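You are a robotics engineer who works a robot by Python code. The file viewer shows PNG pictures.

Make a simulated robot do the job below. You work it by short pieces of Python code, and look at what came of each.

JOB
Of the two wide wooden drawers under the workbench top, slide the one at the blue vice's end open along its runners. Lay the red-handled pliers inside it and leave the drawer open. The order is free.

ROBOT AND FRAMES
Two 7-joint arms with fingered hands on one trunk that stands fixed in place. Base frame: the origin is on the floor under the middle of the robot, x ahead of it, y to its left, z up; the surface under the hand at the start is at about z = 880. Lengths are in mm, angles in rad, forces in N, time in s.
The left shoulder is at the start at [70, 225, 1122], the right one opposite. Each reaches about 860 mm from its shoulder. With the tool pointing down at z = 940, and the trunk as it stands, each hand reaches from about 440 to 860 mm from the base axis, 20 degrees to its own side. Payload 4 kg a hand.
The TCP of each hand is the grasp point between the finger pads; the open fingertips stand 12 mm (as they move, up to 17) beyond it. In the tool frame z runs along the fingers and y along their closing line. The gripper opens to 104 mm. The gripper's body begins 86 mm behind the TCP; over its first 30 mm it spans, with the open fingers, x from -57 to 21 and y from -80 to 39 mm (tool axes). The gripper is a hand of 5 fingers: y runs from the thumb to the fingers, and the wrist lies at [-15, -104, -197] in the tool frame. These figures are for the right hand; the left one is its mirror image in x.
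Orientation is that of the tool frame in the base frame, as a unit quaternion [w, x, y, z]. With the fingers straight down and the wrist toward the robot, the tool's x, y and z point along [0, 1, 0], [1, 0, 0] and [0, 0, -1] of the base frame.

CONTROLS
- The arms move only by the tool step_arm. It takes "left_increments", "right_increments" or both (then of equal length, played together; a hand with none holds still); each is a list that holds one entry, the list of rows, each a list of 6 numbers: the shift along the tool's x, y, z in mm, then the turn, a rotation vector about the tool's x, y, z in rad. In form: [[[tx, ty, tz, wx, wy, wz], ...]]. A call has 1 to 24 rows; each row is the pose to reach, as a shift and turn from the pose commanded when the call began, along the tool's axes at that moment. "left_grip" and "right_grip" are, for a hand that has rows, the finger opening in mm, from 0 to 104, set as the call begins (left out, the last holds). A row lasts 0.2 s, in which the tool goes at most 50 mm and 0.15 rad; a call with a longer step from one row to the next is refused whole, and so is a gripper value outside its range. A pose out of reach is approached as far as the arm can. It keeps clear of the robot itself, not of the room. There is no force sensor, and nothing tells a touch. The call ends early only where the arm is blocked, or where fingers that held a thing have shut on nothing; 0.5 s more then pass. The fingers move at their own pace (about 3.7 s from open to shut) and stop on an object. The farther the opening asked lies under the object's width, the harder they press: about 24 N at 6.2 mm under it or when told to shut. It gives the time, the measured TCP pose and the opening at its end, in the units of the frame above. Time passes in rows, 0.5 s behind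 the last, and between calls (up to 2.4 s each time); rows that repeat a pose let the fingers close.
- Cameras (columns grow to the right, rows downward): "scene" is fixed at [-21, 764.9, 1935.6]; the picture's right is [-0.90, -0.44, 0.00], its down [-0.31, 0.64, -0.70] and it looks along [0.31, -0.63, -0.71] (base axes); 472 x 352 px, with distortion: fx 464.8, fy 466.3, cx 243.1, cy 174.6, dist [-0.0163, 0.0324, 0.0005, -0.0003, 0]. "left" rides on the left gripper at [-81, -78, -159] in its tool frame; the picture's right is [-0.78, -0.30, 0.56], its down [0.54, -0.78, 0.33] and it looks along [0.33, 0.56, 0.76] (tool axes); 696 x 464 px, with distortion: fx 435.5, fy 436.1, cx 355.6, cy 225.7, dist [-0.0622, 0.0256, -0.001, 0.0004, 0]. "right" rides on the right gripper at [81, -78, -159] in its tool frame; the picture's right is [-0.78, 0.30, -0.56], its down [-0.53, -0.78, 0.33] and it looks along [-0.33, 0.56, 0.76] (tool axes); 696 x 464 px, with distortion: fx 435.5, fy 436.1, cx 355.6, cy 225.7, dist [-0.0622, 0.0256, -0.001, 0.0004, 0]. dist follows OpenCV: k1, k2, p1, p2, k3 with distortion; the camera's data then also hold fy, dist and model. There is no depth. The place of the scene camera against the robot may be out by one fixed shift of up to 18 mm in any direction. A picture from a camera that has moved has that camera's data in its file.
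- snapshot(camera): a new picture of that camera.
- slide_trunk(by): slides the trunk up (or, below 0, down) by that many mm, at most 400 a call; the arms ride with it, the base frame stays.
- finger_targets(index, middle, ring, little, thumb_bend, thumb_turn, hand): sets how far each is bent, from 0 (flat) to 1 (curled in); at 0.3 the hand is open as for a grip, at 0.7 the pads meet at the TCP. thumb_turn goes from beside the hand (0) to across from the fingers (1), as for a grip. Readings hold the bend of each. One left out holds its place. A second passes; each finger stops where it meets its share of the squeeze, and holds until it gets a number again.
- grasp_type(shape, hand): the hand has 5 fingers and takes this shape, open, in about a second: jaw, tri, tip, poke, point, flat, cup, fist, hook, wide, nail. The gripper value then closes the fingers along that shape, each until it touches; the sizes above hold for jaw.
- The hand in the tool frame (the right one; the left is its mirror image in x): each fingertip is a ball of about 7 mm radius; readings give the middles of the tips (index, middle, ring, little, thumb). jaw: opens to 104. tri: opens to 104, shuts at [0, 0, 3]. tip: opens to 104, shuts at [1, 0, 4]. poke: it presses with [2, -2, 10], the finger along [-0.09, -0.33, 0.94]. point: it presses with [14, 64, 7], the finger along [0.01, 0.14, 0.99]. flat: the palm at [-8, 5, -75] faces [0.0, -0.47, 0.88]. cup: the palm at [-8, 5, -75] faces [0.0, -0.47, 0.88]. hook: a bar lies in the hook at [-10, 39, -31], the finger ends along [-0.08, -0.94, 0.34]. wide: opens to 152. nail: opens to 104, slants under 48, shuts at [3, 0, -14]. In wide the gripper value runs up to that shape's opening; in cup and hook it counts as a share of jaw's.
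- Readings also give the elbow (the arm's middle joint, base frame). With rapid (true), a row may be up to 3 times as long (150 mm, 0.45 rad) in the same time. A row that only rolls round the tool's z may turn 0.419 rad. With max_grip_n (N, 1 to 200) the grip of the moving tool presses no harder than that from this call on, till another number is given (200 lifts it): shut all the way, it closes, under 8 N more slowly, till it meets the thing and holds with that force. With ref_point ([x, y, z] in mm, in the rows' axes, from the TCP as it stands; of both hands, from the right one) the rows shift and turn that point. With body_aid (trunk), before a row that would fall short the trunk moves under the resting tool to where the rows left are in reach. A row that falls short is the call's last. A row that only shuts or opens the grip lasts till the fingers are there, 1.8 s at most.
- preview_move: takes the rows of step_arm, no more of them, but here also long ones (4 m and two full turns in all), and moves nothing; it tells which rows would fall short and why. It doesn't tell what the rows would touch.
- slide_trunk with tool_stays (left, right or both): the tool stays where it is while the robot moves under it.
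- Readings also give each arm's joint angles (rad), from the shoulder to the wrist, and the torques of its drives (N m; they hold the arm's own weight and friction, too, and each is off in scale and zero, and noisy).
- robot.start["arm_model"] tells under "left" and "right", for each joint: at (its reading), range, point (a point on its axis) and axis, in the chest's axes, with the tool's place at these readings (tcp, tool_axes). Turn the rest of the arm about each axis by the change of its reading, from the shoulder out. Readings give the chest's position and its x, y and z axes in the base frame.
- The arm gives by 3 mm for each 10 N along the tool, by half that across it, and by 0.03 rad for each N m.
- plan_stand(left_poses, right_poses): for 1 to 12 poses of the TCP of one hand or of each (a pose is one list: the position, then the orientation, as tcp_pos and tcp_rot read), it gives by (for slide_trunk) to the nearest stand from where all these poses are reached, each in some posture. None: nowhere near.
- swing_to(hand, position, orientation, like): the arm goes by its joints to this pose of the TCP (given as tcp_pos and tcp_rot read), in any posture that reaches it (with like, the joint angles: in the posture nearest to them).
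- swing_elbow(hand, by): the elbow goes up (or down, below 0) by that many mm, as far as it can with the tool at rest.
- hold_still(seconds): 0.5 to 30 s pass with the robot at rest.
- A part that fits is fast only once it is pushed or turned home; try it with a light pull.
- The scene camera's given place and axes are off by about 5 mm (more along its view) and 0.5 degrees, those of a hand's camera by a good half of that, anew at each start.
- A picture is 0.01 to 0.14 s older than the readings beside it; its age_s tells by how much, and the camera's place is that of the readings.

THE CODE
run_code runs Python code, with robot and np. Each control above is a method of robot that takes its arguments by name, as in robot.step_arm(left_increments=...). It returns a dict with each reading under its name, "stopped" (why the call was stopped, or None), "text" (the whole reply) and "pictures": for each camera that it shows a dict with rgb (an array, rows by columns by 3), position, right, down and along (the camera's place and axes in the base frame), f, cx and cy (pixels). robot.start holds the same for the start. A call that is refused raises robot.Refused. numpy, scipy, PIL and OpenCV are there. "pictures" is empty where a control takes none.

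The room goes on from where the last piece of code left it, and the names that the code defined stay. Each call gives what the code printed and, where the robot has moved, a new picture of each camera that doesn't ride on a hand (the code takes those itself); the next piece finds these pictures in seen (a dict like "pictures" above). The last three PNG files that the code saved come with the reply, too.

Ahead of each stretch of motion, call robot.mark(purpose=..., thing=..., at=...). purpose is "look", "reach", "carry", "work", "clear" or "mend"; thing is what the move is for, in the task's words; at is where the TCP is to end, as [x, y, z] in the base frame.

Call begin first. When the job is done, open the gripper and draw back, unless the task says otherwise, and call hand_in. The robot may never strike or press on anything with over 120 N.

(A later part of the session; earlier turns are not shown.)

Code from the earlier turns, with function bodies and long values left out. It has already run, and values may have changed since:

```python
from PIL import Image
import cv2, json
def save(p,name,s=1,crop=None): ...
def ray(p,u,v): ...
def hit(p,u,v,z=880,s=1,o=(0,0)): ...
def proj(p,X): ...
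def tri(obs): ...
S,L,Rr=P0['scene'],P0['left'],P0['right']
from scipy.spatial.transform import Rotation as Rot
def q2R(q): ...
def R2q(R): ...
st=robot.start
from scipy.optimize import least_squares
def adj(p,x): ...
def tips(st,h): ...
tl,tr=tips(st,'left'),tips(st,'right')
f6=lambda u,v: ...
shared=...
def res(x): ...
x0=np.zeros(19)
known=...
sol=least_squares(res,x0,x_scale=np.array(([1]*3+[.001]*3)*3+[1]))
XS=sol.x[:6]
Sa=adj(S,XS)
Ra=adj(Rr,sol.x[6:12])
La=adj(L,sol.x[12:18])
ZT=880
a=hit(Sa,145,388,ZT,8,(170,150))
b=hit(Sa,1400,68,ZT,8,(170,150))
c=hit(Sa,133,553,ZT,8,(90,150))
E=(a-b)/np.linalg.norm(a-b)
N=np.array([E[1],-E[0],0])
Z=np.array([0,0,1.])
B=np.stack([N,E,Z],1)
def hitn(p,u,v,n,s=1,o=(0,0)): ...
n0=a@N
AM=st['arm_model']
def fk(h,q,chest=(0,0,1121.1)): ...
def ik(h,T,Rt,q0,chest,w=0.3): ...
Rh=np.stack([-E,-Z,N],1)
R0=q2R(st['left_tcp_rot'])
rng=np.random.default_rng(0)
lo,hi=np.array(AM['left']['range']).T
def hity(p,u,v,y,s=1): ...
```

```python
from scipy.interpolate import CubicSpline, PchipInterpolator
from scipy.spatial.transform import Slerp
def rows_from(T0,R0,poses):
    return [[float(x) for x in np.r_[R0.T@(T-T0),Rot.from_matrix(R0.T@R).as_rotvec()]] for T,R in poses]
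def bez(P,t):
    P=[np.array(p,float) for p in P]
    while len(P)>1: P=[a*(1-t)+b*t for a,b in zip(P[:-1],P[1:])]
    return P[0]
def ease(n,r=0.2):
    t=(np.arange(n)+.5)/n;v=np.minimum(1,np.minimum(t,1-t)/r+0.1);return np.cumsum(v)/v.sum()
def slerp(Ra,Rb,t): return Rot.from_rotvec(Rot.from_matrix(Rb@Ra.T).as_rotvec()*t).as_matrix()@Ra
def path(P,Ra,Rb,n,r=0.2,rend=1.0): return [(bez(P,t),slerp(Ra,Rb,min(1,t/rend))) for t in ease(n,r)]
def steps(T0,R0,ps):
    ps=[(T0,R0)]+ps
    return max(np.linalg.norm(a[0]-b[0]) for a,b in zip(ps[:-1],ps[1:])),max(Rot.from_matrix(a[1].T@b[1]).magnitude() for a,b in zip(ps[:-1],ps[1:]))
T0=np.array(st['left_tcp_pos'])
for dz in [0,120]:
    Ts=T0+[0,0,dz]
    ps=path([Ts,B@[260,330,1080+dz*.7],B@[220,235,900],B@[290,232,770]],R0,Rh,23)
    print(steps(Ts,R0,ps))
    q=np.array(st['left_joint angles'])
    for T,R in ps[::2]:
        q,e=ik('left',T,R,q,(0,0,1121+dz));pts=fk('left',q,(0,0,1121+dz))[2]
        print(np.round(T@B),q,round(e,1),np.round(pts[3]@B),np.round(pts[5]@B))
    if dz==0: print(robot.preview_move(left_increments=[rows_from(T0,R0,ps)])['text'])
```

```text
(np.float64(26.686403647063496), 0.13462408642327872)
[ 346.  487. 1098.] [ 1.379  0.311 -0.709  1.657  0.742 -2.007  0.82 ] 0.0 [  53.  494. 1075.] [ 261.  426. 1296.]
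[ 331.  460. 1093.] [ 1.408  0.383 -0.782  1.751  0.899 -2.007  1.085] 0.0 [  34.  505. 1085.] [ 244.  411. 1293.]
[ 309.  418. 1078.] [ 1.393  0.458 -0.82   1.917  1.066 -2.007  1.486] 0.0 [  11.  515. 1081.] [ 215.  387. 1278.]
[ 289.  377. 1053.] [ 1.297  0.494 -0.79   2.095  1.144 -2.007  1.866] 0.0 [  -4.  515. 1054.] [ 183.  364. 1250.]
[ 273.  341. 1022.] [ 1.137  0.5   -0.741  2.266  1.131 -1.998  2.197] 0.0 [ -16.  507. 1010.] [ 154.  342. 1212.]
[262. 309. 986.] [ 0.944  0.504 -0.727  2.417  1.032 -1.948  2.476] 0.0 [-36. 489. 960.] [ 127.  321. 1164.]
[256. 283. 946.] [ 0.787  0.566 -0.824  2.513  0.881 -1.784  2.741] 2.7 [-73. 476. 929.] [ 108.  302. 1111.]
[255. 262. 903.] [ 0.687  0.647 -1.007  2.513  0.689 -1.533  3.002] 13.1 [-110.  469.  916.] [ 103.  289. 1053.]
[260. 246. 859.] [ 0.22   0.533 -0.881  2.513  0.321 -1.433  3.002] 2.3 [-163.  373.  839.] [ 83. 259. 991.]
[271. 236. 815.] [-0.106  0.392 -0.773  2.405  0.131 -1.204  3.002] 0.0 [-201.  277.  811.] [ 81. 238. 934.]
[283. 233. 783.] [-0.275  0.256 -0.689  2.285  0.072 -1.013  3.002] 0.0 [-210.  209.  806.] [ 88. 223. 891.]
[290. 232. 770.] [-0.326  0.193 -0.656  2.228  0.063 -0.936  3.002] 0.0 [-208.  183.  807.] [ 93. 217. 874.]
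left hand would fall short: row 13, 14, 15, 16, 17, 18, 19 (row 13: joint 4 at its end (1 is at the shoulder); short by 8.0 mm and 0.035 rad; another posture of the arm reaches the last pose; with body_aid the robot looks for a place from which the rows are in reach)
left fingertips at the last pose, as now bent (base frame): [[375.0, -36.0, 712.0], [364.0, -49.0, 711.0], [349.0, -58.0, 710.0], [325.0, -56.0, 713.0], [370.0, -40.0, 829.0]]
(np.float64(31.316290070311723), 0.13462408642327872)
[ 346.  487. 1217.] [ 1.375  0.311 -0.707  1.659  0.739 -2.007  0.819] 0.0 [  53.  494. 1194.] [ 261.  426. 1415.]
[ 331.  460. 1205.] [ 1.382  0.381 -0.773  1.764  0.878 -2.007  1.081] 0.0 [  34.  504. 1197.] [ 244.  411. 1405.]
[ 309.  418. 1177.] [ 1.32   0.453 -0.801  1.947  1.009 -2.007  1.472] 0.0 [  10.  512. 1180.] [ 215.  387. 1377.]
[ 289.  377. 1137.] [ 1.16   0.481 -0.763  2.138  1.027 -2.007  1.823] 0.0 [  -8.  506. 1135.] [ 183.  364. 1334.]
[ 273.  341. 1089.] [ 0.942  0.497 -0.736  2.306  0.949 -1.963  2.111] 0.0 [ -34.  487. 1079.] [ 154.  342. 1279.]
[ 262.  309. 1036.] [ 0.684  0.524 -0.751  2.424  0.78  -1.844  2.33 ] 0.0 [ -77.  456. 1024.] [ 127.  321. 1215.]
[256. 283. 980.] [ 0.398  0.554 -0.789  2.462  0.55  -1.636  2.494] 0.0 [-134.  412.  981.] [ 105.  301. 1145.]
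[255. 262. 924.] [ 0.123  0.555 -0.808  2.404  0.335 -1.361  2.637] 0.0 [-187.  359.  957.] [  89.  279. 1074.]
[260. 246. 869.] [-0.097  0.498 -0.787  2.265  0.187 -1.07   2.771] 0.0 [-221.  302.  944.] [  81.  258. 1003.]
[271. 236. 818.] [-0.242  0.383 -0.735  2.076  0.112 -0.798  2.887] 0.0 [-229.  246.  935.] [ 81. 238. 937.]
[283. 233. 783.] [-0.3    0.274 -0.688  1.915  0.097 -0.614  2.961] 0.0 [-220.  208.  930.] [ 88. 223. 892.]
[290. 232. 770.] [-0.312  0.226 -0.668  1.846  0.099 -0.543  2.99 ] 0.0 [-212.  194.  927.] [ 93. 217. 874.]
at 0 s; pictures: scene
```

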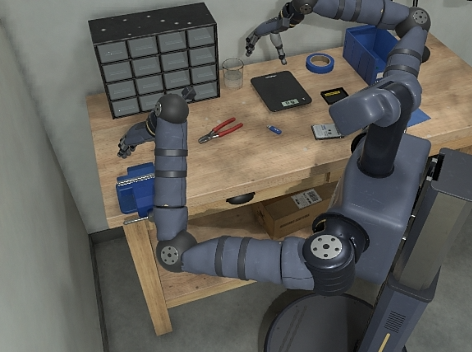

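```python
def Rdown(yaw): # yaw of tool y in bench coords from N toward E
    y=np.cos(yaw)*N+np.sin(yaw)*E;z=-Z;return np.stack([np.cross(y,z),y,z],1)
def Rhook(pitch,yaw=0,roll=0): return Rot.from_rotvec(Z*yaw).as_matrix()@Rot.from_rotvec(N*roll).as_matrix()@Rot.from_rotvec(-E*pitch).as_matrix()@Rh
print(Rhook(.26).T@B)
for dz in [80,130,180]:
    ch=(0,0,1121+dz);print('dz',dz)
    q=np.array(st['right_joint angles'])
    for T,R in [(np.array(st['right_tcp_pos']),q2R(st['right_tcp_rot'])),(B@[625,215,890],Rdown(.365)),(B@[450,215,960],Rdown(.2)),(B@[290,215,900],Rdown(0.1)),(B@[290,215,750],Rdown(0.1))]:
        q,e=ik('right',T,R,q,ch);pts=fk('right',q,ch)[2];print(' R',np.round(T@B),q,round(e,1),np.round(pts[3]@B),np.round(pts[5]@B),np.round(pts[5]))
    q=np.array([-0.312,0.226,-0.668,1.846,0.099,-0.543,2.9])
    for n in [300,400,280,150]:
        T=B@[n,232,800];q,e=ik('left',T,Rhook(.26),q,ch);pts=fk('left',q,ch)[2];print(' L',np.round(T@B),q,round(e,1),np.round(pts[3]),np.round(pts[5]))
```

```text
[[-0.    -1.     0.   ]
 [ 0.257 -0.    -0.966]
 [ 0.966  0.     0.257]]
dz 80
 R [ 606.   71. 1153.] [-0.079  1.953  0.322  2.001  1.668 -1.06   0.599] 0.0 [ 442. -306. 1328.] [ 543.  -13. 1350.] [ 377. -391. 1350.]
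 R [625. 215. 890.] [-1.152  2.5    0.57   1.754  0.951 -0.809  1.886] 0.0 [ 521.  -66. 1296.] [ 533.  164. 1087.] [ 494. -258. 1087.]
 R [450. 215. 960.] [-1.152  2.566  0.952  2.203  1.089 -1.434  2.26 ] 1.6 [ 513.  -42. 1307.] [ 352.  178. 1158.] [ 375. -121. 1158.]
 R [290. 215. 900.] [-1.152  2.566  0.913  2.46   1.071 -1.238  2.594] 97.0 [ 514.  -42. 1306.] [ 300.  118. 1147.] [ 296. -127. 1147.]
 R [290. 215. 750.] [-1.152  2.566  0.513  2.365  0.745 -0.838  2.69 ] 171.6 [ 517.  -47. 1300.] [ 356.   87. 1070.] [ 315. -188. 1070.]
 L [300. 232. 800.] [-0.333  0.262 -0.674  1.922  0.176 -0.322  2.939] 0.0 [-21. 298. 892.] [211.  96. 850.]
 L [400. 232. 800.] [-0.118  0.043 -0.7    1.685  0.152 -0.39   2.93 ] 0.0 [ 46. 226. 871.] [282.  26. 850.]
 L [280. 232. 800.] [-0.378  0.307 -0.664  1.958  0.179 -0.296  2.943] 0.0 [-33. 313. 899.] [197. 110. 850.]
 L [150. 232. 800.] [-0.704  0.589 -0.55   2.1    0.2   -0.032  2.964] 0.0 [-99. 400. 976.] [105. 202. 850.]
dz 130
 R [ 606.   71. 1153.] [-0.129  1.881  0.268  2.065  1.522 -1.001  0.667] 0.0 [ 451. -310. 1354.] [ 543.  -13. 1350.] [ 377. -391. 1350.]
 R [625. 215. 890.] [-1.152  2.566  0.401  1.75   0.812 -0.638  2.105] 22.8 [ 517.  -48. 1349.] [ 538.  142. 1104.] [ 482. -278. 1104.]
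 R [450. 215. 960.] [-1.152  2.566  0.788  2.203  0.974 -1.255  2.336] 20.4 [ 515.  -43. 1354.] [ 369.  160. 1169.] [ 375. -146. 1169.]
 R [290. 215. 900.] [-1.152  2.566  0.756  2.435  0.943 -1.091  2.629] 117.6 [ 515.  -44. 1353.] [ 319.  108. 1166.] [ 303. -147. 1166.]
 R [290. 215. 750.] [-1.152  2.566  0.427  2.331  0.673 -0.741  2.716] 204.4 [ 517.  -48. 1349.] [ 372.   78. 1105.] [ 319. -207. 1105.]
 L [300. 232. 800.] [-0.288  0.264 -0.709  1.737  0.187 -0.166  2.949] 0.0 [ -7. 299. 938.] [211.  96. 850.]
 L [400. 232. 800.] [-0.08   0.052 -0.731  1.501  0.174 -0.225  2.94 ] 0.0 [ 58. 229. 921.] [282.  26. 850.]
 L [280. 232. 800.] [-0.33   0.307 -0.701  1.772  0.19  -0.143  2.953] 0.0 [-19. 312. 945.] [197. 110. 850.]
 L [150. 232. 800.] [-0.618  0.566 -0.614  1.908  0.207  0.09   2.968] 0.0 [ -82.  392. 1009.] [105. 202. 850.]
dz 180
 R [ 606.   71. 1153.] [-0.223  1.818  0.242  2.104  1.368 -0.94   0.734] 0.0 [ 459. -311. 1380.] [ 543.  -13. 1350.] [ 377. -391. 1350.]
 R [625. 215. 890.] [-1.152  2.566  0.306  1.764  0.662 -0.53   2.265] 60.2 [ 518.  -50. 1398.] [ 544.  116. 1136.] [ 469. -300. 1136.]
 R [450. 215. 960.] [-1.152  2.566  0.639  2.185  0.86  -1.076  2.406] 44.1 [ 516.  -45. 1402.] [ 389.  141. 1187.] [ 376. -174. 1187.]
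 R [290. 215. 900.] [-1.152  2.566  0.622  2.401  0.834 -0.955  2.66 ] 142.5 [ 516.  -45. 1401.] [ 338.   98. 1191.] [ 309. -168. 1191.]
 R [290. 215. 750.] [-1.152  2.566  0.358  2.3    0.616 -0.665  2.74 ] 240.2 [ 518.  -49. 1398.] [ 386.   69. 1143.] [ 323. -223. 1143.]
 L [300. 232. 800.] [-0.228  0.249 -0.755  1.529  0.183 -0.009  2.98 ] 0.0 [ 11. 293. 983.] [211.  96. 850.]
 L [400. 232. 800.] [-0.022  0.043 -0.775  1.283  0.179 -0.053  2.976] 0.0 [ 77. 225. 971.] [282.  26. 850.]
 L [280. 232. 800.] [-0.267  0.289 -0.748  1.564  0.184  0.011  2.982] 0.0 [ -1. 306. 988.] [197. 110. 850.]
 L [150. 232. 800.] [-0.526  0.528 -0.681  1.699  0.199  0.215  2.989] 0.0 [ -63.  380. 1041.] [105. 202. 850.]
at 0 s; pictures: none, as the robot has not moved
```

```python
robot.mark(purpose='reach',thing="pull of the drawer at the blue vice's end",at=[float(x) for x in B@[395,226,805]])
r=robot.grasp_type(shape='hook',hand='left');print(r['text'])
p=robot.snapshot(camera='left')['pictures']['left'];save(p,'l.png',2)
p=robot.snapshot(camera='scene')['pictures']['scene'];save(p,'s.png',8,(90,80,220,190))
```

```text
time: 1.6
left_tcp_pos: [593.6, 104.5, 1098.9]
left_tcp_rot: [0.0, 0.706, 0.708, 0.0]
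left_width: 40.0
left_shape: hook
left_bend: [0.58, 0.49, 0.54, 0.62, 0.77, 0.13]
left_fingertips: [[-8.1, 34.0, -15.1], [10.0, 40.1, -7.8], [29.8, 34.0, -13.1], [47.0, 25.3, -27.6], [-48.9, 49.0, -42.6]]
left_joint angles: [1.363, 0.291, -0.681, 1.641, 0.698, -2.011, 0.757]
left_joint torques: [14.74, 1.61, 5.1, 2.08, -0.65, 0.51, -0.03]
left_elbow: [385.2, 309.3, 1071.8]
right_tcp_pos: [481.1, -376.3, 1152.7]
right_tcp_rot: [0.0, 0.706, 0.708, 0.0]
right_width: 103.8
right_shape: jaw
right_bend: [0.3, 0.3, 0.3, 0.3, 0.3, 0.97]
right_fingertips: [[6.7, 57.7, 2.6], [-10.5, 58.8, 4.2], [-27.8, 59.5, 0.0], [-43.0, 57.1, -19.6], [-0.7, -58.9, 1.8]]
right_joint angles: [-0.056, 2.07, 0.433, 1.852, 1.866, -1.166, 0.494]
right_joint torques: [7.19, 11.06, 6.85, -4.75, -0.21, 1.19, -0.1]
right_elbow: [96.1, -511.6, 1288.3]
trunk travel left (down, up): [-617.0, 323.0]
chest position: [0.4, 0.2, 1121.1]
chest axes: [[1.0, 0.0, -0.0001], [0.0, 1.0, 0.0001], [0.0001, -0.0001, 1.0]]
at 2 s; pictures: scene, l.png, s.png
```

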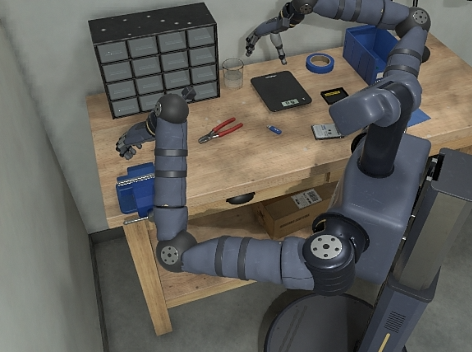

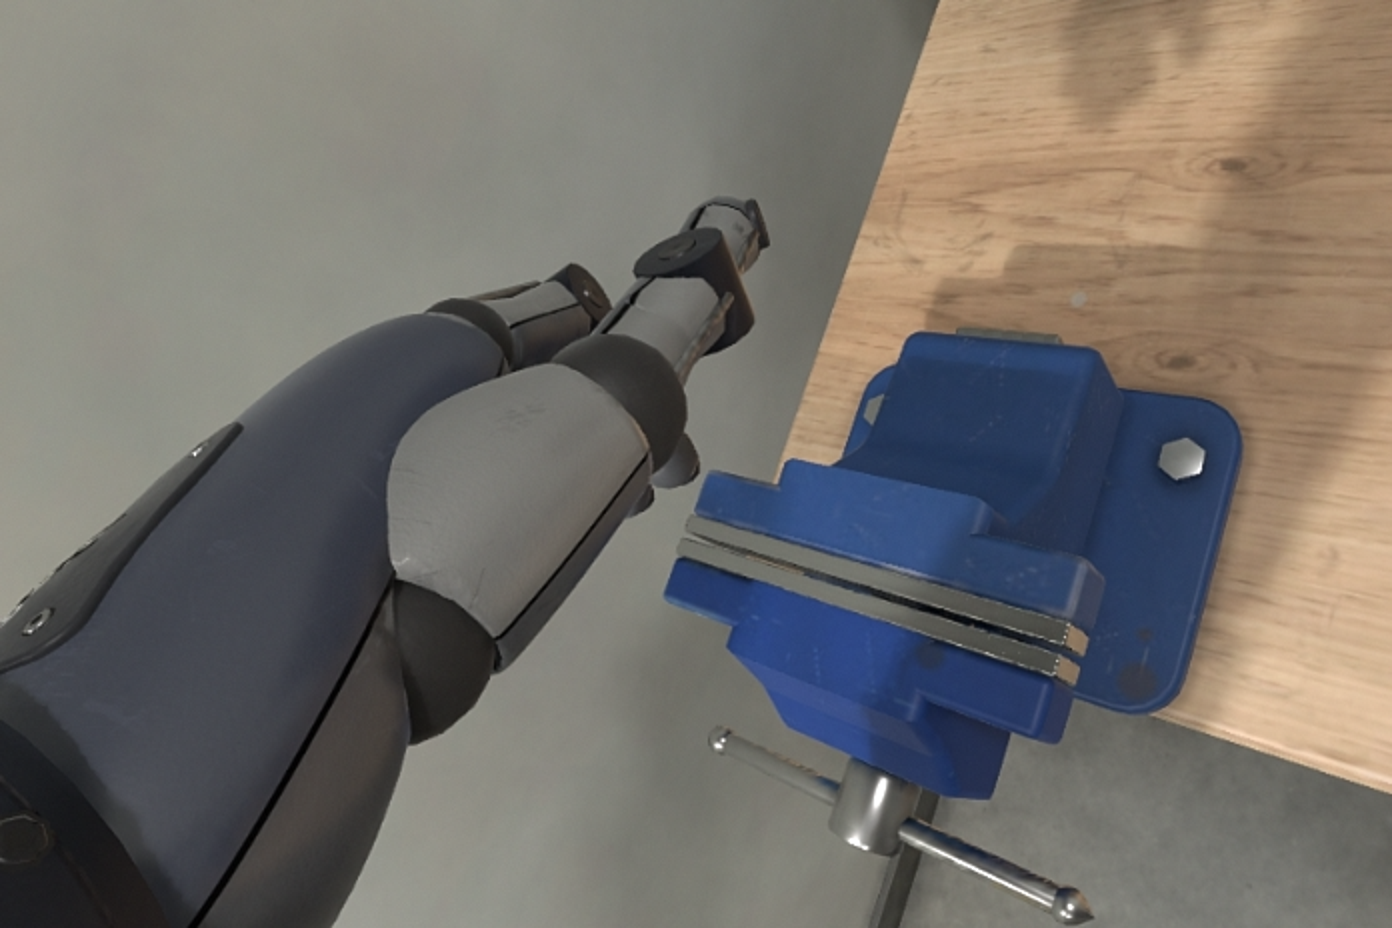

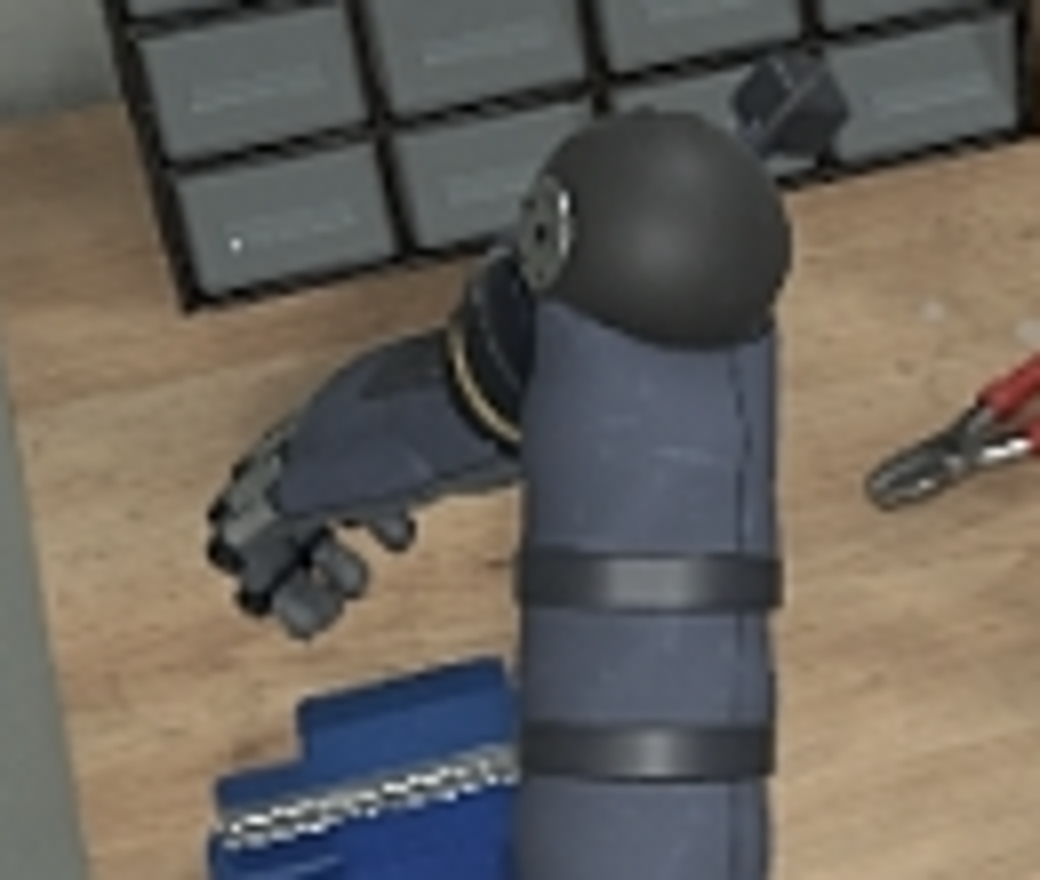

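```python
T0=np.array([593.5,104.6,1099.0]);R0=q2R(st['left_tcp_rot'])
for ctrl in [([295,380,1100],[295,270,980]),([290,400,1100],[310,290,960])]:
  for roll in [0,0.08,-0.08]:
    ps=path([T0,B@ctrl[0],B@ctrl[1],B@[305,236,775]],R0,Rhook(.2,0,roll),24,r=0.17)
    print(ctrl,roll,steps(T0,R0,ps),Rot.from_matrix(Rhook(.2,0,roll)@R0.T).magnitude())
    print(robot.preview_move(left_increments=[rows_from(T0,R0,ps)])['text'])
box=np.array([[x,y,z] for x in (-57,59) for y,z in ((74,-45),(60,-10),(30,-3),(-52,-90),(-52,-129))]+[[-81,-78,-159]])
for T,R in ps:
    P=(box@R.T+T)@B;print(np.round(T@B),'max n',P[:,0].max().round(),'max e',P[:,1].max().round(),'min z',P[:,2].min().round(),'wrist dist',np.linalg.norm(T+R@[15,-104,-197]-[70,225,1122]).round())
```

```text
([295, 380, 1100], [295, 270, 980]) 0 (np.float64(27.320697639564642), 0.12807043738779186) 2.6538203574787866
every row is in reach
left fingertips at the last pose, as now bent (base frame): [[382.0, -34.0, 738.0], [375.0, -53.0, 734.0], [358.0, -62.0, 739.0], [334.0, -64.0, 745.0], [394.0, 12.0, 718.0]]
([295, 380, 1100], [295, 270, 980]) 0.08 (np.float64(27.320697639564642), 0.12523256507821798) 2.5950151916600057
every row is in reach
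left fingertips at the last pose, as now bent (base frame): [[384.0, -32.0, 739.0], [378.0, -51.0, 734.0], [360.0, -60.0, 737.0], [336.0, -62.0, 741.0], [397.0, 15.0, 723.0]]
([295, 380, 1100], [295, 270, 980]) -0.08 (np.float64(27.320697639564642), 0.13092584953128578) 2.7129889761698567
every row is in reach
left fingertips at the last pose, as now bent (base frame): [[380.0, -36.0, 738.0], [373.0, -56.0, 735.0], [356.0, -64.0, 742.0], [332.0, -66.0, 749.0], [391.0, 8.0, 715.0]]
([290, 400, 1100], [310, 290, 960]) 0 (np.float64(26.607409765530836), 0.12807043738779186) 2.6538203574787866
every row is in reach
left fingertips at the last pose, as now bent (base frame): [[382.0, -34.0, 738.0], [375.0, -53.0, 734.0], [358.0, -62.0, 739.0], [334.0, -64.0, 745.0], [394.0, 12.0, 718.0]]
([290, 400, 1100], [310, 290, 960]) 0.08 (np.float64(26.607409765530836), 0.12523256507821798) 2.5950151916600057
every row is in reach
left fingertips at the last pose, as now bent (base frame): [[384.0, -32.0, 739.0], [378.0, -51.0, 734.0], [360.0, -60.0, 737.0], [336.0, -62.0, 741.0], [397.0, 15.0, 723.0]]
([290, 400, 1100], [310, 290, 960]) -0.08 (np.float64(26.607409765530836), 0.13092584953128578) 2.7129889761698567
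every row is in reach
left fingertips at the last pose, as now bent (base frame): [[380.0, -36.0, 738.0], [373.0, -56.0, 735.0], [356.0, -64.0, 742.0], [332.0, -66.0, 749.0], [391.0, 8.0, 715.0]]
[ 347.  489. 1099.] max n 439.0 max e 584.0 min z 1100.0 wrist dist 465.0
[ 343.  483. 1099.] max n 433.0 max e 580.0 min z 1097.0 wrist dist 461.0
[ 338.  473. 1097.] max n 426.0 max e 573.0 min z 1091.0 wrist dist 454.0
[ 331.  460. 1094.] max n 415.0 max e 562.0 min z 1081.0 wrist dist 444.0
[ 326.  446. 1089.] max n 404.0 max e 548.0 min z 1069.0 wrist dist 433.0
[ 321.  432. 1082.] max n 395.0 max e 533.0 min z 1055.0 wrist dist 420.0
[ 317.  418. 1073.] max n 387.0 max e 516.0 min z 1038.0 wrist dist 405.0
[ 314.  404. 1063.] max n 380.0 max e 498.0 min z 1020.0 wrist dist 390.0
[ 311.  390. 1051.] max n 373.0 max e 478.0 min z 1001.0 wrist dist 373.0
[ 309.  377. 1038.] max n 366.0 max e 469.0 min z 981.0 wrist dist 355.0
[ 308.  363. 1023.] max n 359.0 max e 460.0 min z 961.0 wrist dist 338.0
[ 307.  350. 1007.] max n 353.0 max e 450.0 min z 940.0 wrist dist 321.0
[306. 337. 989.] max n 348.0 max e 439.0 min z 918.0 wrist dist 304.0
[306. 324. 971.] max n 343.0 max e 426.0 min z 897.0 wrist dist 290.0
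[305. 311. 951.] max n 339.0 max e 412.0 min z 872.0 wrist dist 279.0
[306. 299. 930.] max n 334.0 max e 401.0 min z 847.0 wrist dist 272.0
[306. 288. 908.] max n 330.0 max e 393.0 min z 823.0 wrist dist 270.0
[306. 277. 885.] max n 326.0 max e 383.0 min z 798.0 wrist dist 273.0
[306. 266. 861.] max n 321.0 max e 372.0 min z 774.0 wrist dist 282.0
[306. 257. 836.] max n 317.0 max e 358.0 min z 751.0 wrist dist 297.0
[306. 248. 812.] max n 313.0 max e 344.0 min z 729.0 wrist dist 315.0
[305. 242. 793.] max n 311.0 max e 332.0 min z 712.0 wrist dist 330.0
[305. 238. 781.] max n 309.0 max e 324.0 min z 697.0 wrist dist 341.0
[305. 236. 775.] max n 308.0 max e 320.0 min z 689.0 wrist dist 347.0
at 2 s; pictures: scene
```

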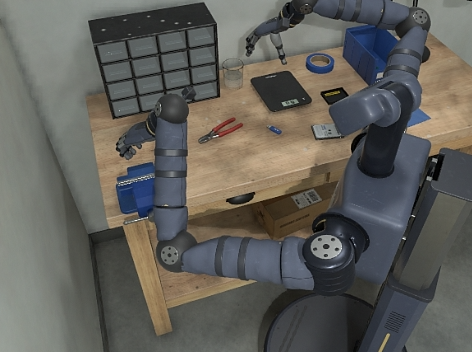

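```python
print('bar end',hit(La,1090,913,930,2)@B)
X,e=tri([(Sa,90*8+222,150*8+272,8),(La,686,535,2)]);print('jaw left',X@B,e)
print('jaw right',hit(La,1062,650,X[2],2)@B,hit(La,1050,735,X[2]-25,2)@B)
def dbox(P,lo,hi): return np.linalg.norm(np.maximum(0,np.maximum(np.array(lo)-P,P-np.array(hi))),axis=1).min()
ps=path([T0,B@[290,340,1110],B@[305,260,980],B@[305,236,775]],R0,Rhook(.2),24,r=0.17)
print([ (round(dbox((box@R.T+T)@B,[280,440,760],[520,600,1015])),round(dbox((box@R.T+T)@B,[366,-500,832],[900,650,880]))) for T,R in ps])
print(steps(T0,R0,ps),min(np.linalg.norm(T+R@[15,-104,-197]-[70,225,1122]) for T,R in ps))
print(robot.preview_move(left_increments=[rows_from(T0,R0,ps)])['text'])
```

```text
bar end [295.512 437.149 930.   ]
jaw left [ 369.155  588.357 1005.475] [0.1, 0.1]
jaw right [ 368.789  448.466 1005.475] [345.603 451.68  980.475]
[(86, 223), (83, 223), (78, 220), (69, 214), (59, 205), (47, 195), (31, 184), (15, 173), (24, 161), (30, 148), (39, 136), (27, 124), (34, 114), (44, 96), (54, 73), (66, 53), (77, 43), (90, 43), (102, 46), (115, 50), (129, 66), (142, 84), (146, 98), (148, 105)]
(np.float64(27.11763251825065), 0.12807043738779186) 253.1248430473231
every row is in reach
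left fingertips at the last pose, as now bent (base frame): [[382.0, -34.0, 738.0], [375.0, -53.0, 734.0], [358.0, -62.0, 739.0], [334.0, -64.0, 745.0], [394.0, 12.0, 718.0]]
at 2 s; pictures: scene
```

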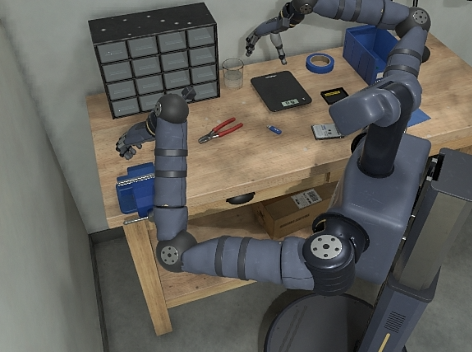

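```python
CMD={'left':(T0,R0),'right':(np.array(st['right_tcp_pos']),q2R(st['right_tcp_rot']))}
def brief(r,h):
    print('t',r['time'],'stopped',r['stopped'])
    T=np.array(r[h+'_tcp_pos']);R=q2R(r[h+'_tcp_rot'])
    print(h,'tcp(b)',T@B,'err(b)',(T-CMD[h][0])@B,'rot err(b)',Rot.from_matrix(R@CMD[h][1].T).as_rotvec()@B,'w',r[h+'_width'])
    print(' q',r[h+'_joint angles'],'tau',r[h+'_joint torques'],'elbow',r[h+'_elbow'],'chest',r['chest position'])
    print(' bend',r[h+'_bend'],'tips(b)',np.round(tips(r,h)@B,1).tolist())
def go(h,ps,**kw):
    r=robot.step_arm(**{h+'_increments':[rows_from(*CMD[h],ps)]},**kw)
    CMD[h]=ps[-1];brief(r,h)
    if r['stopped'] or 'short' in r['text']: print(r['text'])
    return r
def snap(c): return robot.snapshot(camera=c)['pictures'][c]
ps=path([T0,B@[305,320,1135],B@[310,270,980],B@[305,236,775]],R0,Rhook(.2),24,r=0.17)
cl=[ (round(dbox((box@R.T+T)@B,[280,440,760],[520,600,1015])),round(dbox((box@R.T+T)@B,[366,-500,832],[900,650,880]))) for T,R in ps]
print(np.min(cl,0))
t=robot.preview_move(left_increments=[rows_from(T0,R0,ps)])['text'];print(t)
if t.startswith('every') and np.min(cl)>25:
    robot.mark(purpose='reach',thing="pull of the drawer at the blue vice's end",at=[float(x) for x in ps[-1][0]])
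    r=go('left',ps);L1=snap('left');S1=snap('scene');save(L1,'l.png',2);save(S1,'s.png',3);r1=r
```

```text
[27 39]
every row is in reach
left fingertips at the last pose, as now bent (base frame): [[382.0, -34.0, 738.0], [375.0, -53.0, 734.0], [358.0, -62.0, 739.0], [334.0, -64.0, 745.0], [394.0, 12.0, 718.0]]
t 6.9 stopped None
left tcp(b) [302.369 236.237 772.9  ] err(b) [-2.631  0.237 -2.1  ] rot err(b) [ 0.001  0.    -0.005] w 40.0
 q [-0.41, 0.136, -0.559, 2.128, 0.258, -0.625, 2.737] tau [1.79, -0.05, 0.12, 6.07, 0.28, 0.85, -0.04] elbow [-42.6, 259.1, 811.8] chest [0.3, 0.1, 1121.3]
 bend [0.59, 0.53, 0.58, 0.68, 0.74, 0.13] tips(b) [[294.4, 244.4, 736.6], [299.7, 226.0, 734.7], [293.6, 208.4, 740.0], [277.2, 190.2, 747.4], [271.2, 286.0, 716.7]]
at 7 s; pictures: scene, l.png, s.png
```

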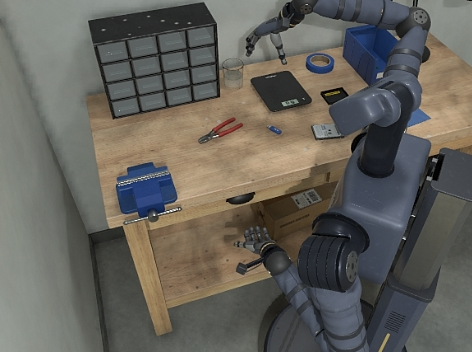

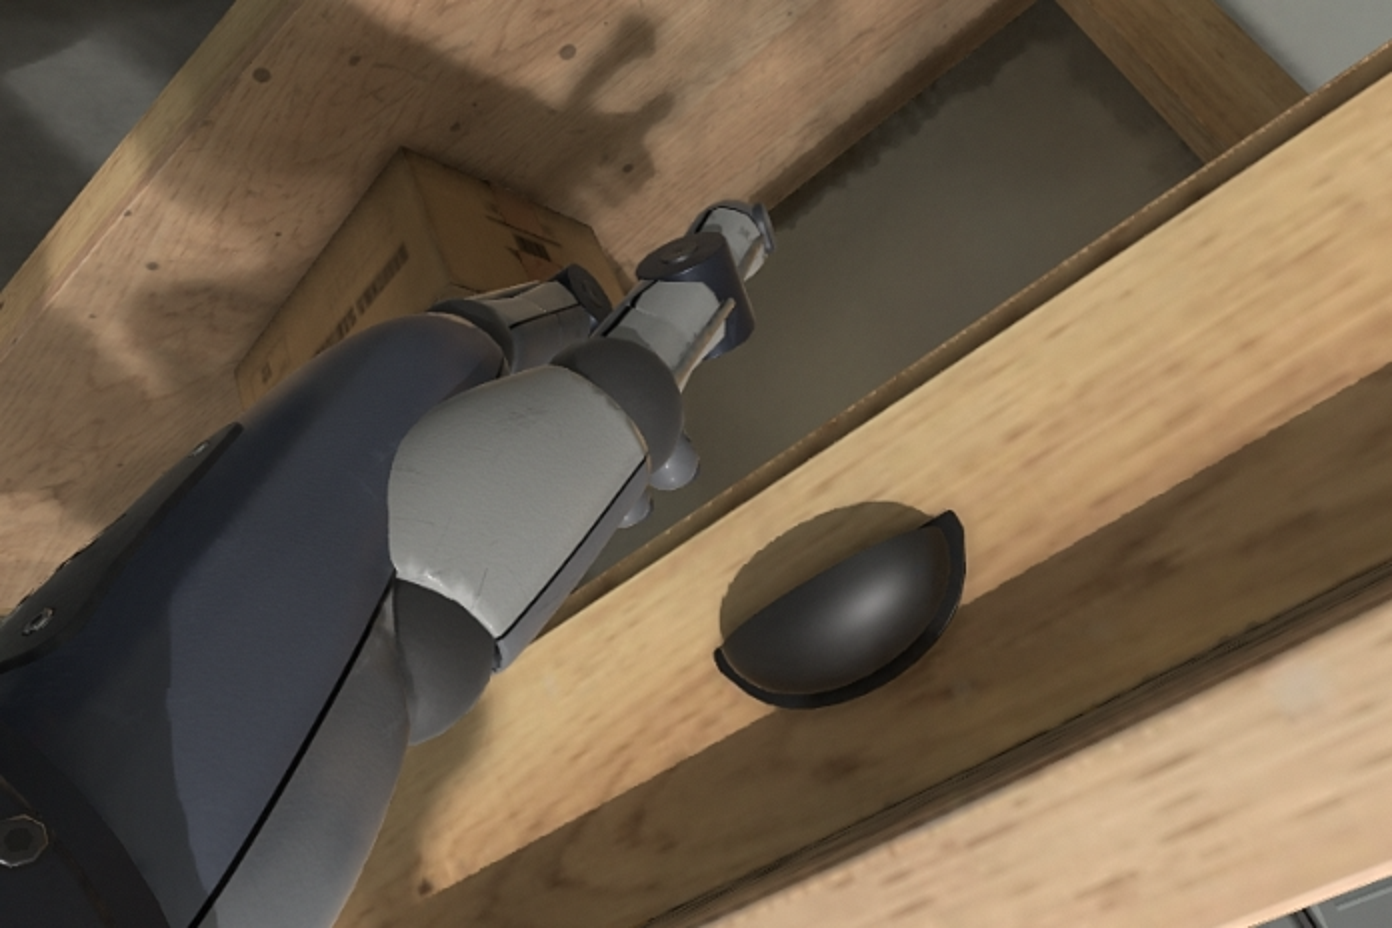

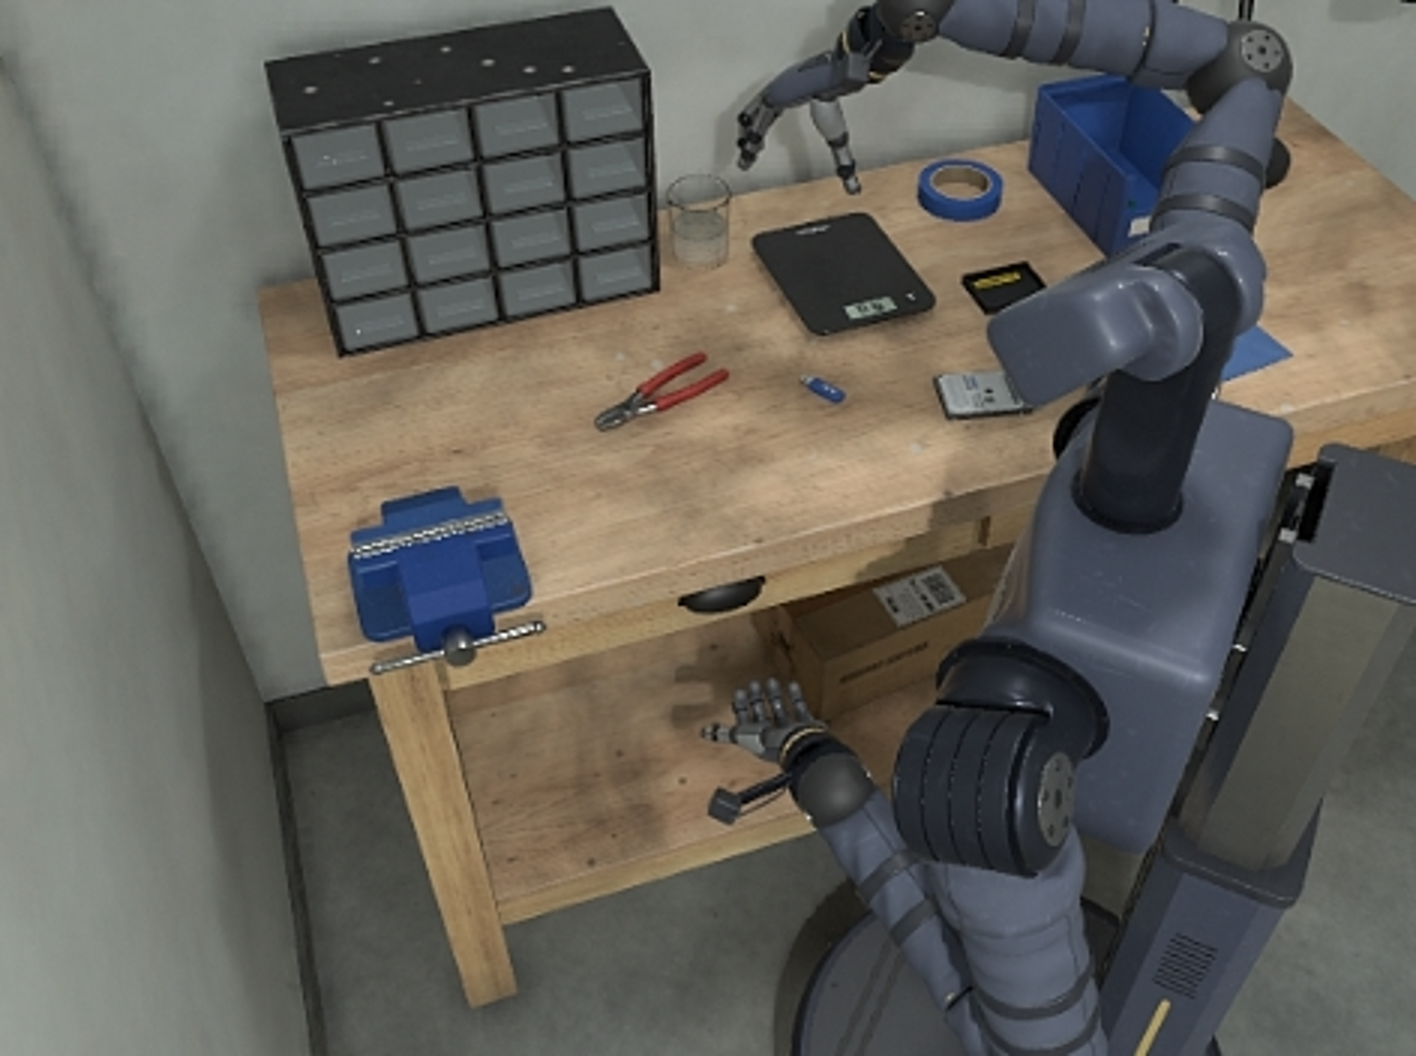

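```python
print(r1['left_fingertips'])
print('cam',L1['position']@B)
eL,er=tri([(Sa,215*20+226,175*20+538,20),(L1,950,510,2)]);print('ear L',eL@B,er)
eR,er=tri([(Sa,215*20+803,175*20+385,20),(L1,714,651,2)]);print('ear R',eR@B,er)
nf=(eL+eR)@N/2
for nm,uv in [('top flange',(880,686)),('top cup',(870,675)),('bottom edge',(900,402)),('bottom edge',(1385,70)),('rail',(900,375)),('top edge',(1000,745))]:
    print(nm,hitn(L1,*uv,nf,2))
print('rim mid',hitn(L1,815,574,nf-25,2))
print('bench lower edge',hitn(L1,1000,785,366,2),hitn(L1,1385,592,366,2),'upper',hitn(L1,1300,906,366,2))
print('tips in L',(proj(L1,tips(r1,'left'))+.5)*2-.5)
im=cv2.resize(S1['rgb'],None,fx=16,fy=16,interpolation=cv2.INTER_CUBIC)
for u in proj(Sa,tips(r1,'left')): cv2.circle(im,tuple(int(x) for x in (u+.5)*16-.5),4,(255,0,0),-1)
Image.fromarray(im).crop((215*16,185*16,290*16,260*16)).save('a.png')
save(L1,'l.png',6,(290,200,510,370))
```

```text
[[-8.1, 34.0, -15.1], [10.3, 36.9, -10.2], [27.9, 30.5, -15.0], [46.2, 20.0, -29.5], [-49.5, 48.9, -41.9]]
cam [131.623 318.692 819.6  ]
ear L [419.641 271.771 754.313] [0.9, 0.9]
ear R [421.076 169.397 753.922] [1.2, 1.2]
top flange [420.359 222.745 793.164]
top cup [420.359 221.354 788.472]
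bottom edge [420.359 276.723 712.396]
bottom edge [420.359 447.904 709.479]
rail [420.359 281.575 703.973]
top edge [420.359 249.059 825.907]
rim mid [395.359 228.648 755.117]
bench lower edge [366.    257.239 833.17 ] [366.    353.788 831.398] upper [366.    303.22  880.281]
tips in L [[662.155 445.784]
 [613.002 484.564]
 [551.958 538.335]
 [459.496 600.451]
 [720.234 228.226]]
at 7 s; pictures: a.png, l.png
```

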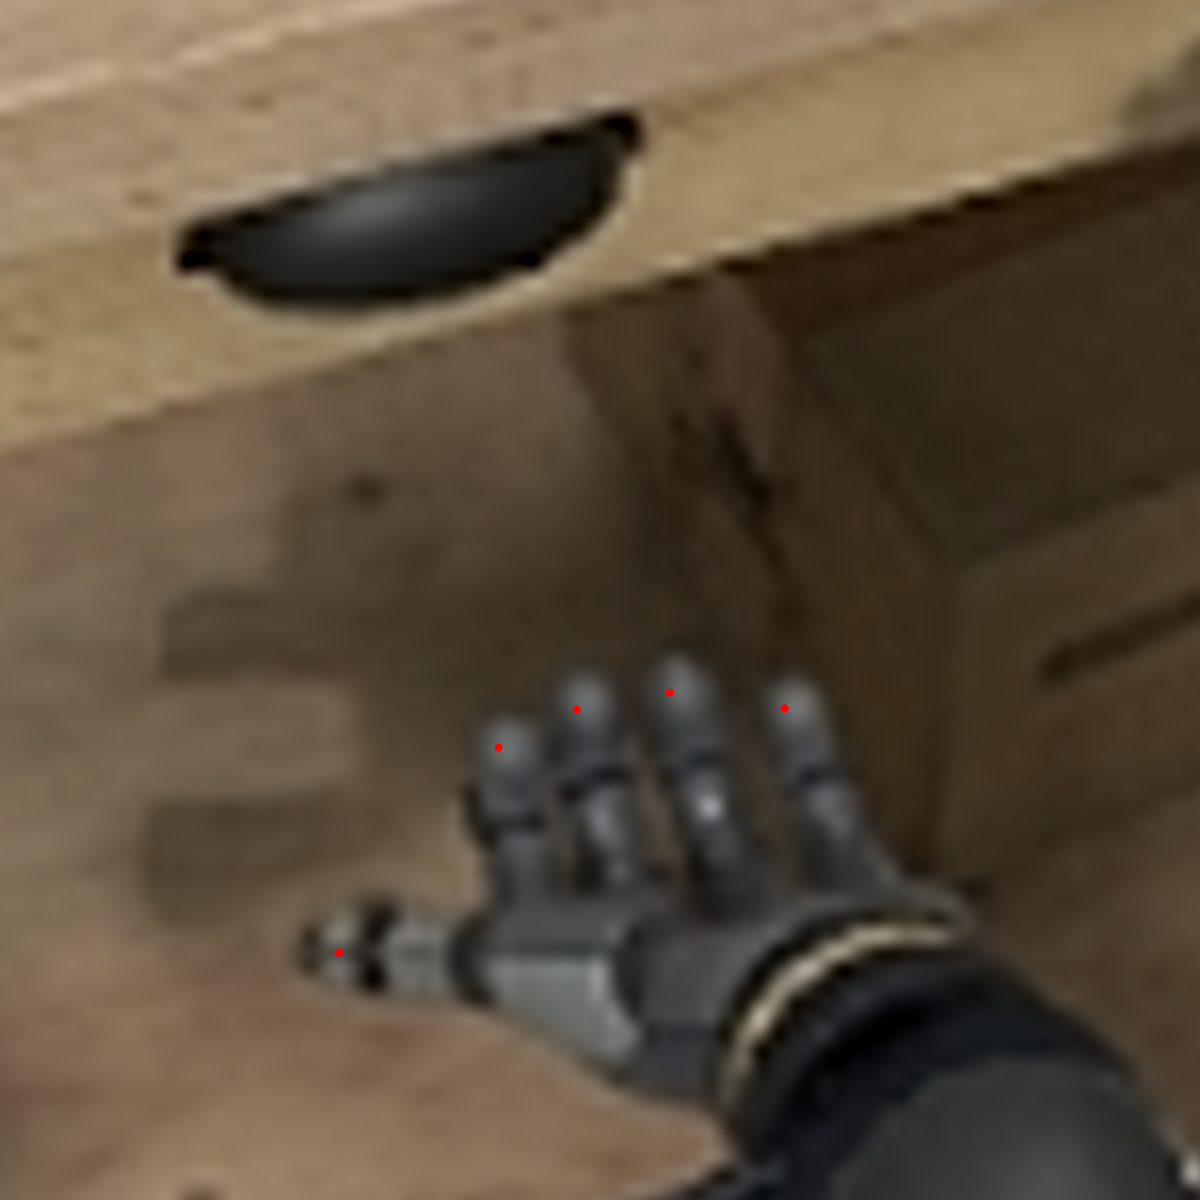

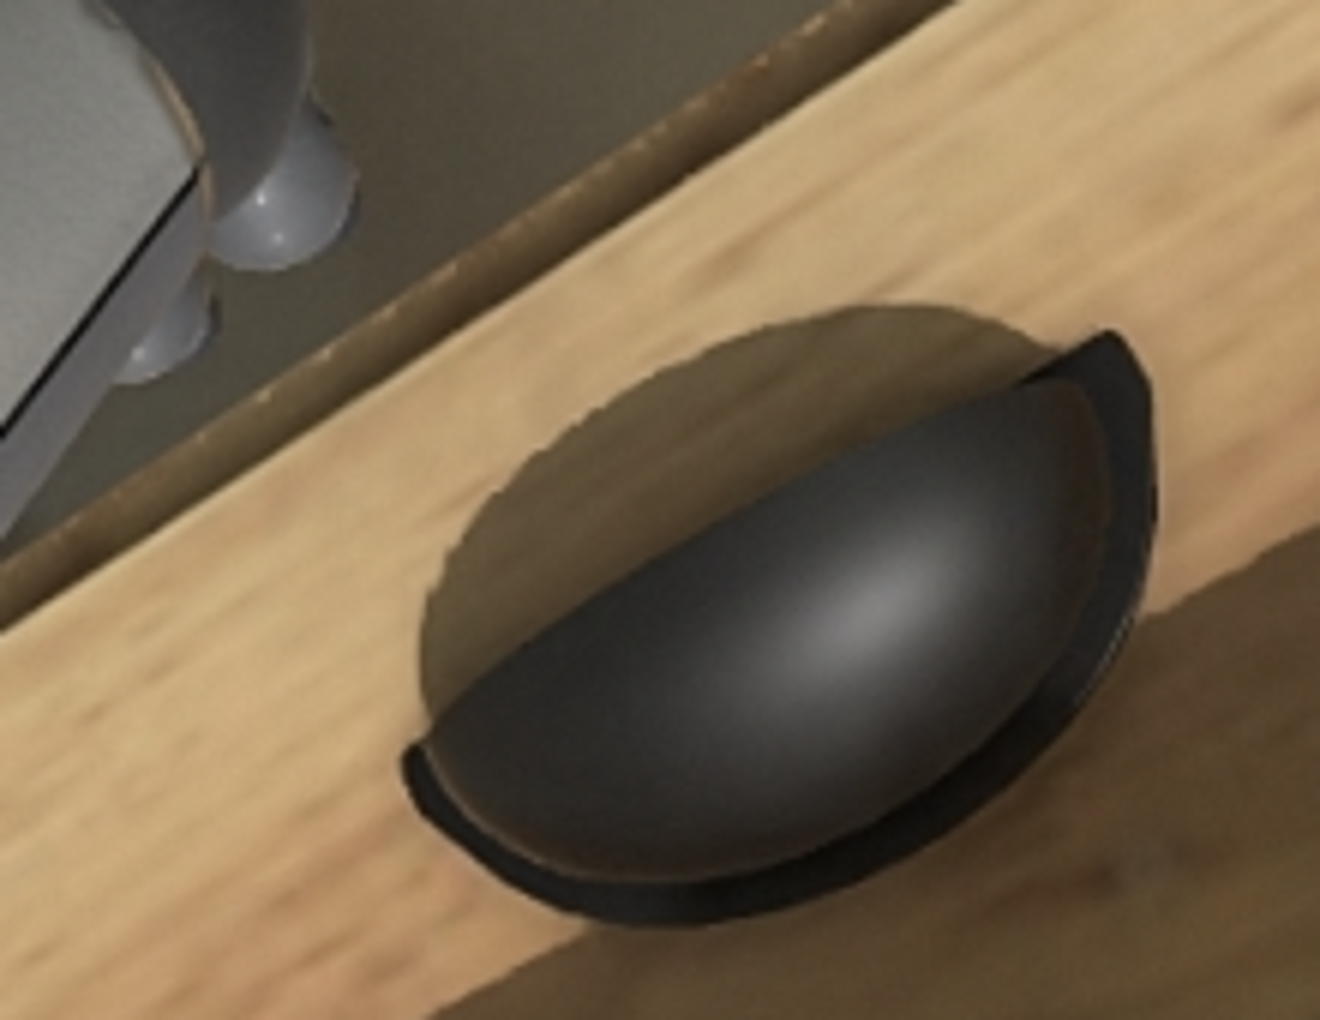

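```python
for uv in [(430,735),(470,695),(550,630),(650,560),(750,505),(850,455),(950,408),(1020,381),(1065,380)]:
    print(uv,hit(L1,*uv,754.1,6,(290,200))@B)
Tn=B@[412,231.5,774]
robot.mark(purpose='reach',thing="pull of the drawer at the blue vice's end",at=[float(x) for x in Tn])
ps=path([CMD['left'][0],Tn],CMD['left'][1],Rhook(.2),7,r=0.35)
r2=go('left',ps);L2=snap('left');S2=snap('scene');save(L2,'l.png',2);save(S2,'s.png',16,(205,170,280,235))
print(r2['left_fingertips'])
```

```text
(430, 735) [420.028 175.788 754.1  ]
(470, 695) [412.519 186.523 754.1  ]
(550, 630) [405.002 202.675 754.1  ]
(650, 560) [400.851 218.954 754.1  ]
(750, 505) [402.838 231.604 754.1  ]
(850, 455) [406.84  243.213 754.1  ]
(950, 408) [412.112 254.342 754.1  ]
(1020, 381) [418.333 261.353 754.1  ]
(1065, 380) [429.659 263.683 754.1  ]
t 8.8 stopped None
left tcp(b) [410.744 231.337 772.6  ] err(b) [-1.256 -0.163 -1.4  ] rot err(b) [ 0.004 -0.001 -0.004] w 40.0
 q [-0.105, -0.017, -0.682, 1.848, 0.098, -0.66, 2.946] tau [4.81, -1.88, 0.32, 6.13, 0.2, 0.95, -0.04] elbow [50.8, 205.2, 793.7] chest [0.3, -0.0, 1121.5]
 bend [0.59, 0.53, 0.58, 0.68, 0.74, 0.13] tips(b) [[402.8, 239.6, 736.3], [408.1, 221.2, 734.4], [402.0, 203.6, 739.6], [385.6, 185.3, 746.9], [379.7, 281.2, 716.5]]
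[[-8.1, 34.0, -15.1], [10.3, 36.9, -10.2], [27.9, 30.5, -15.0], [46.2, 20.0, -29.5], [-49.5, 48.9, -41.9]]
at 9 s; pictures: scene, l.png, s.png
```

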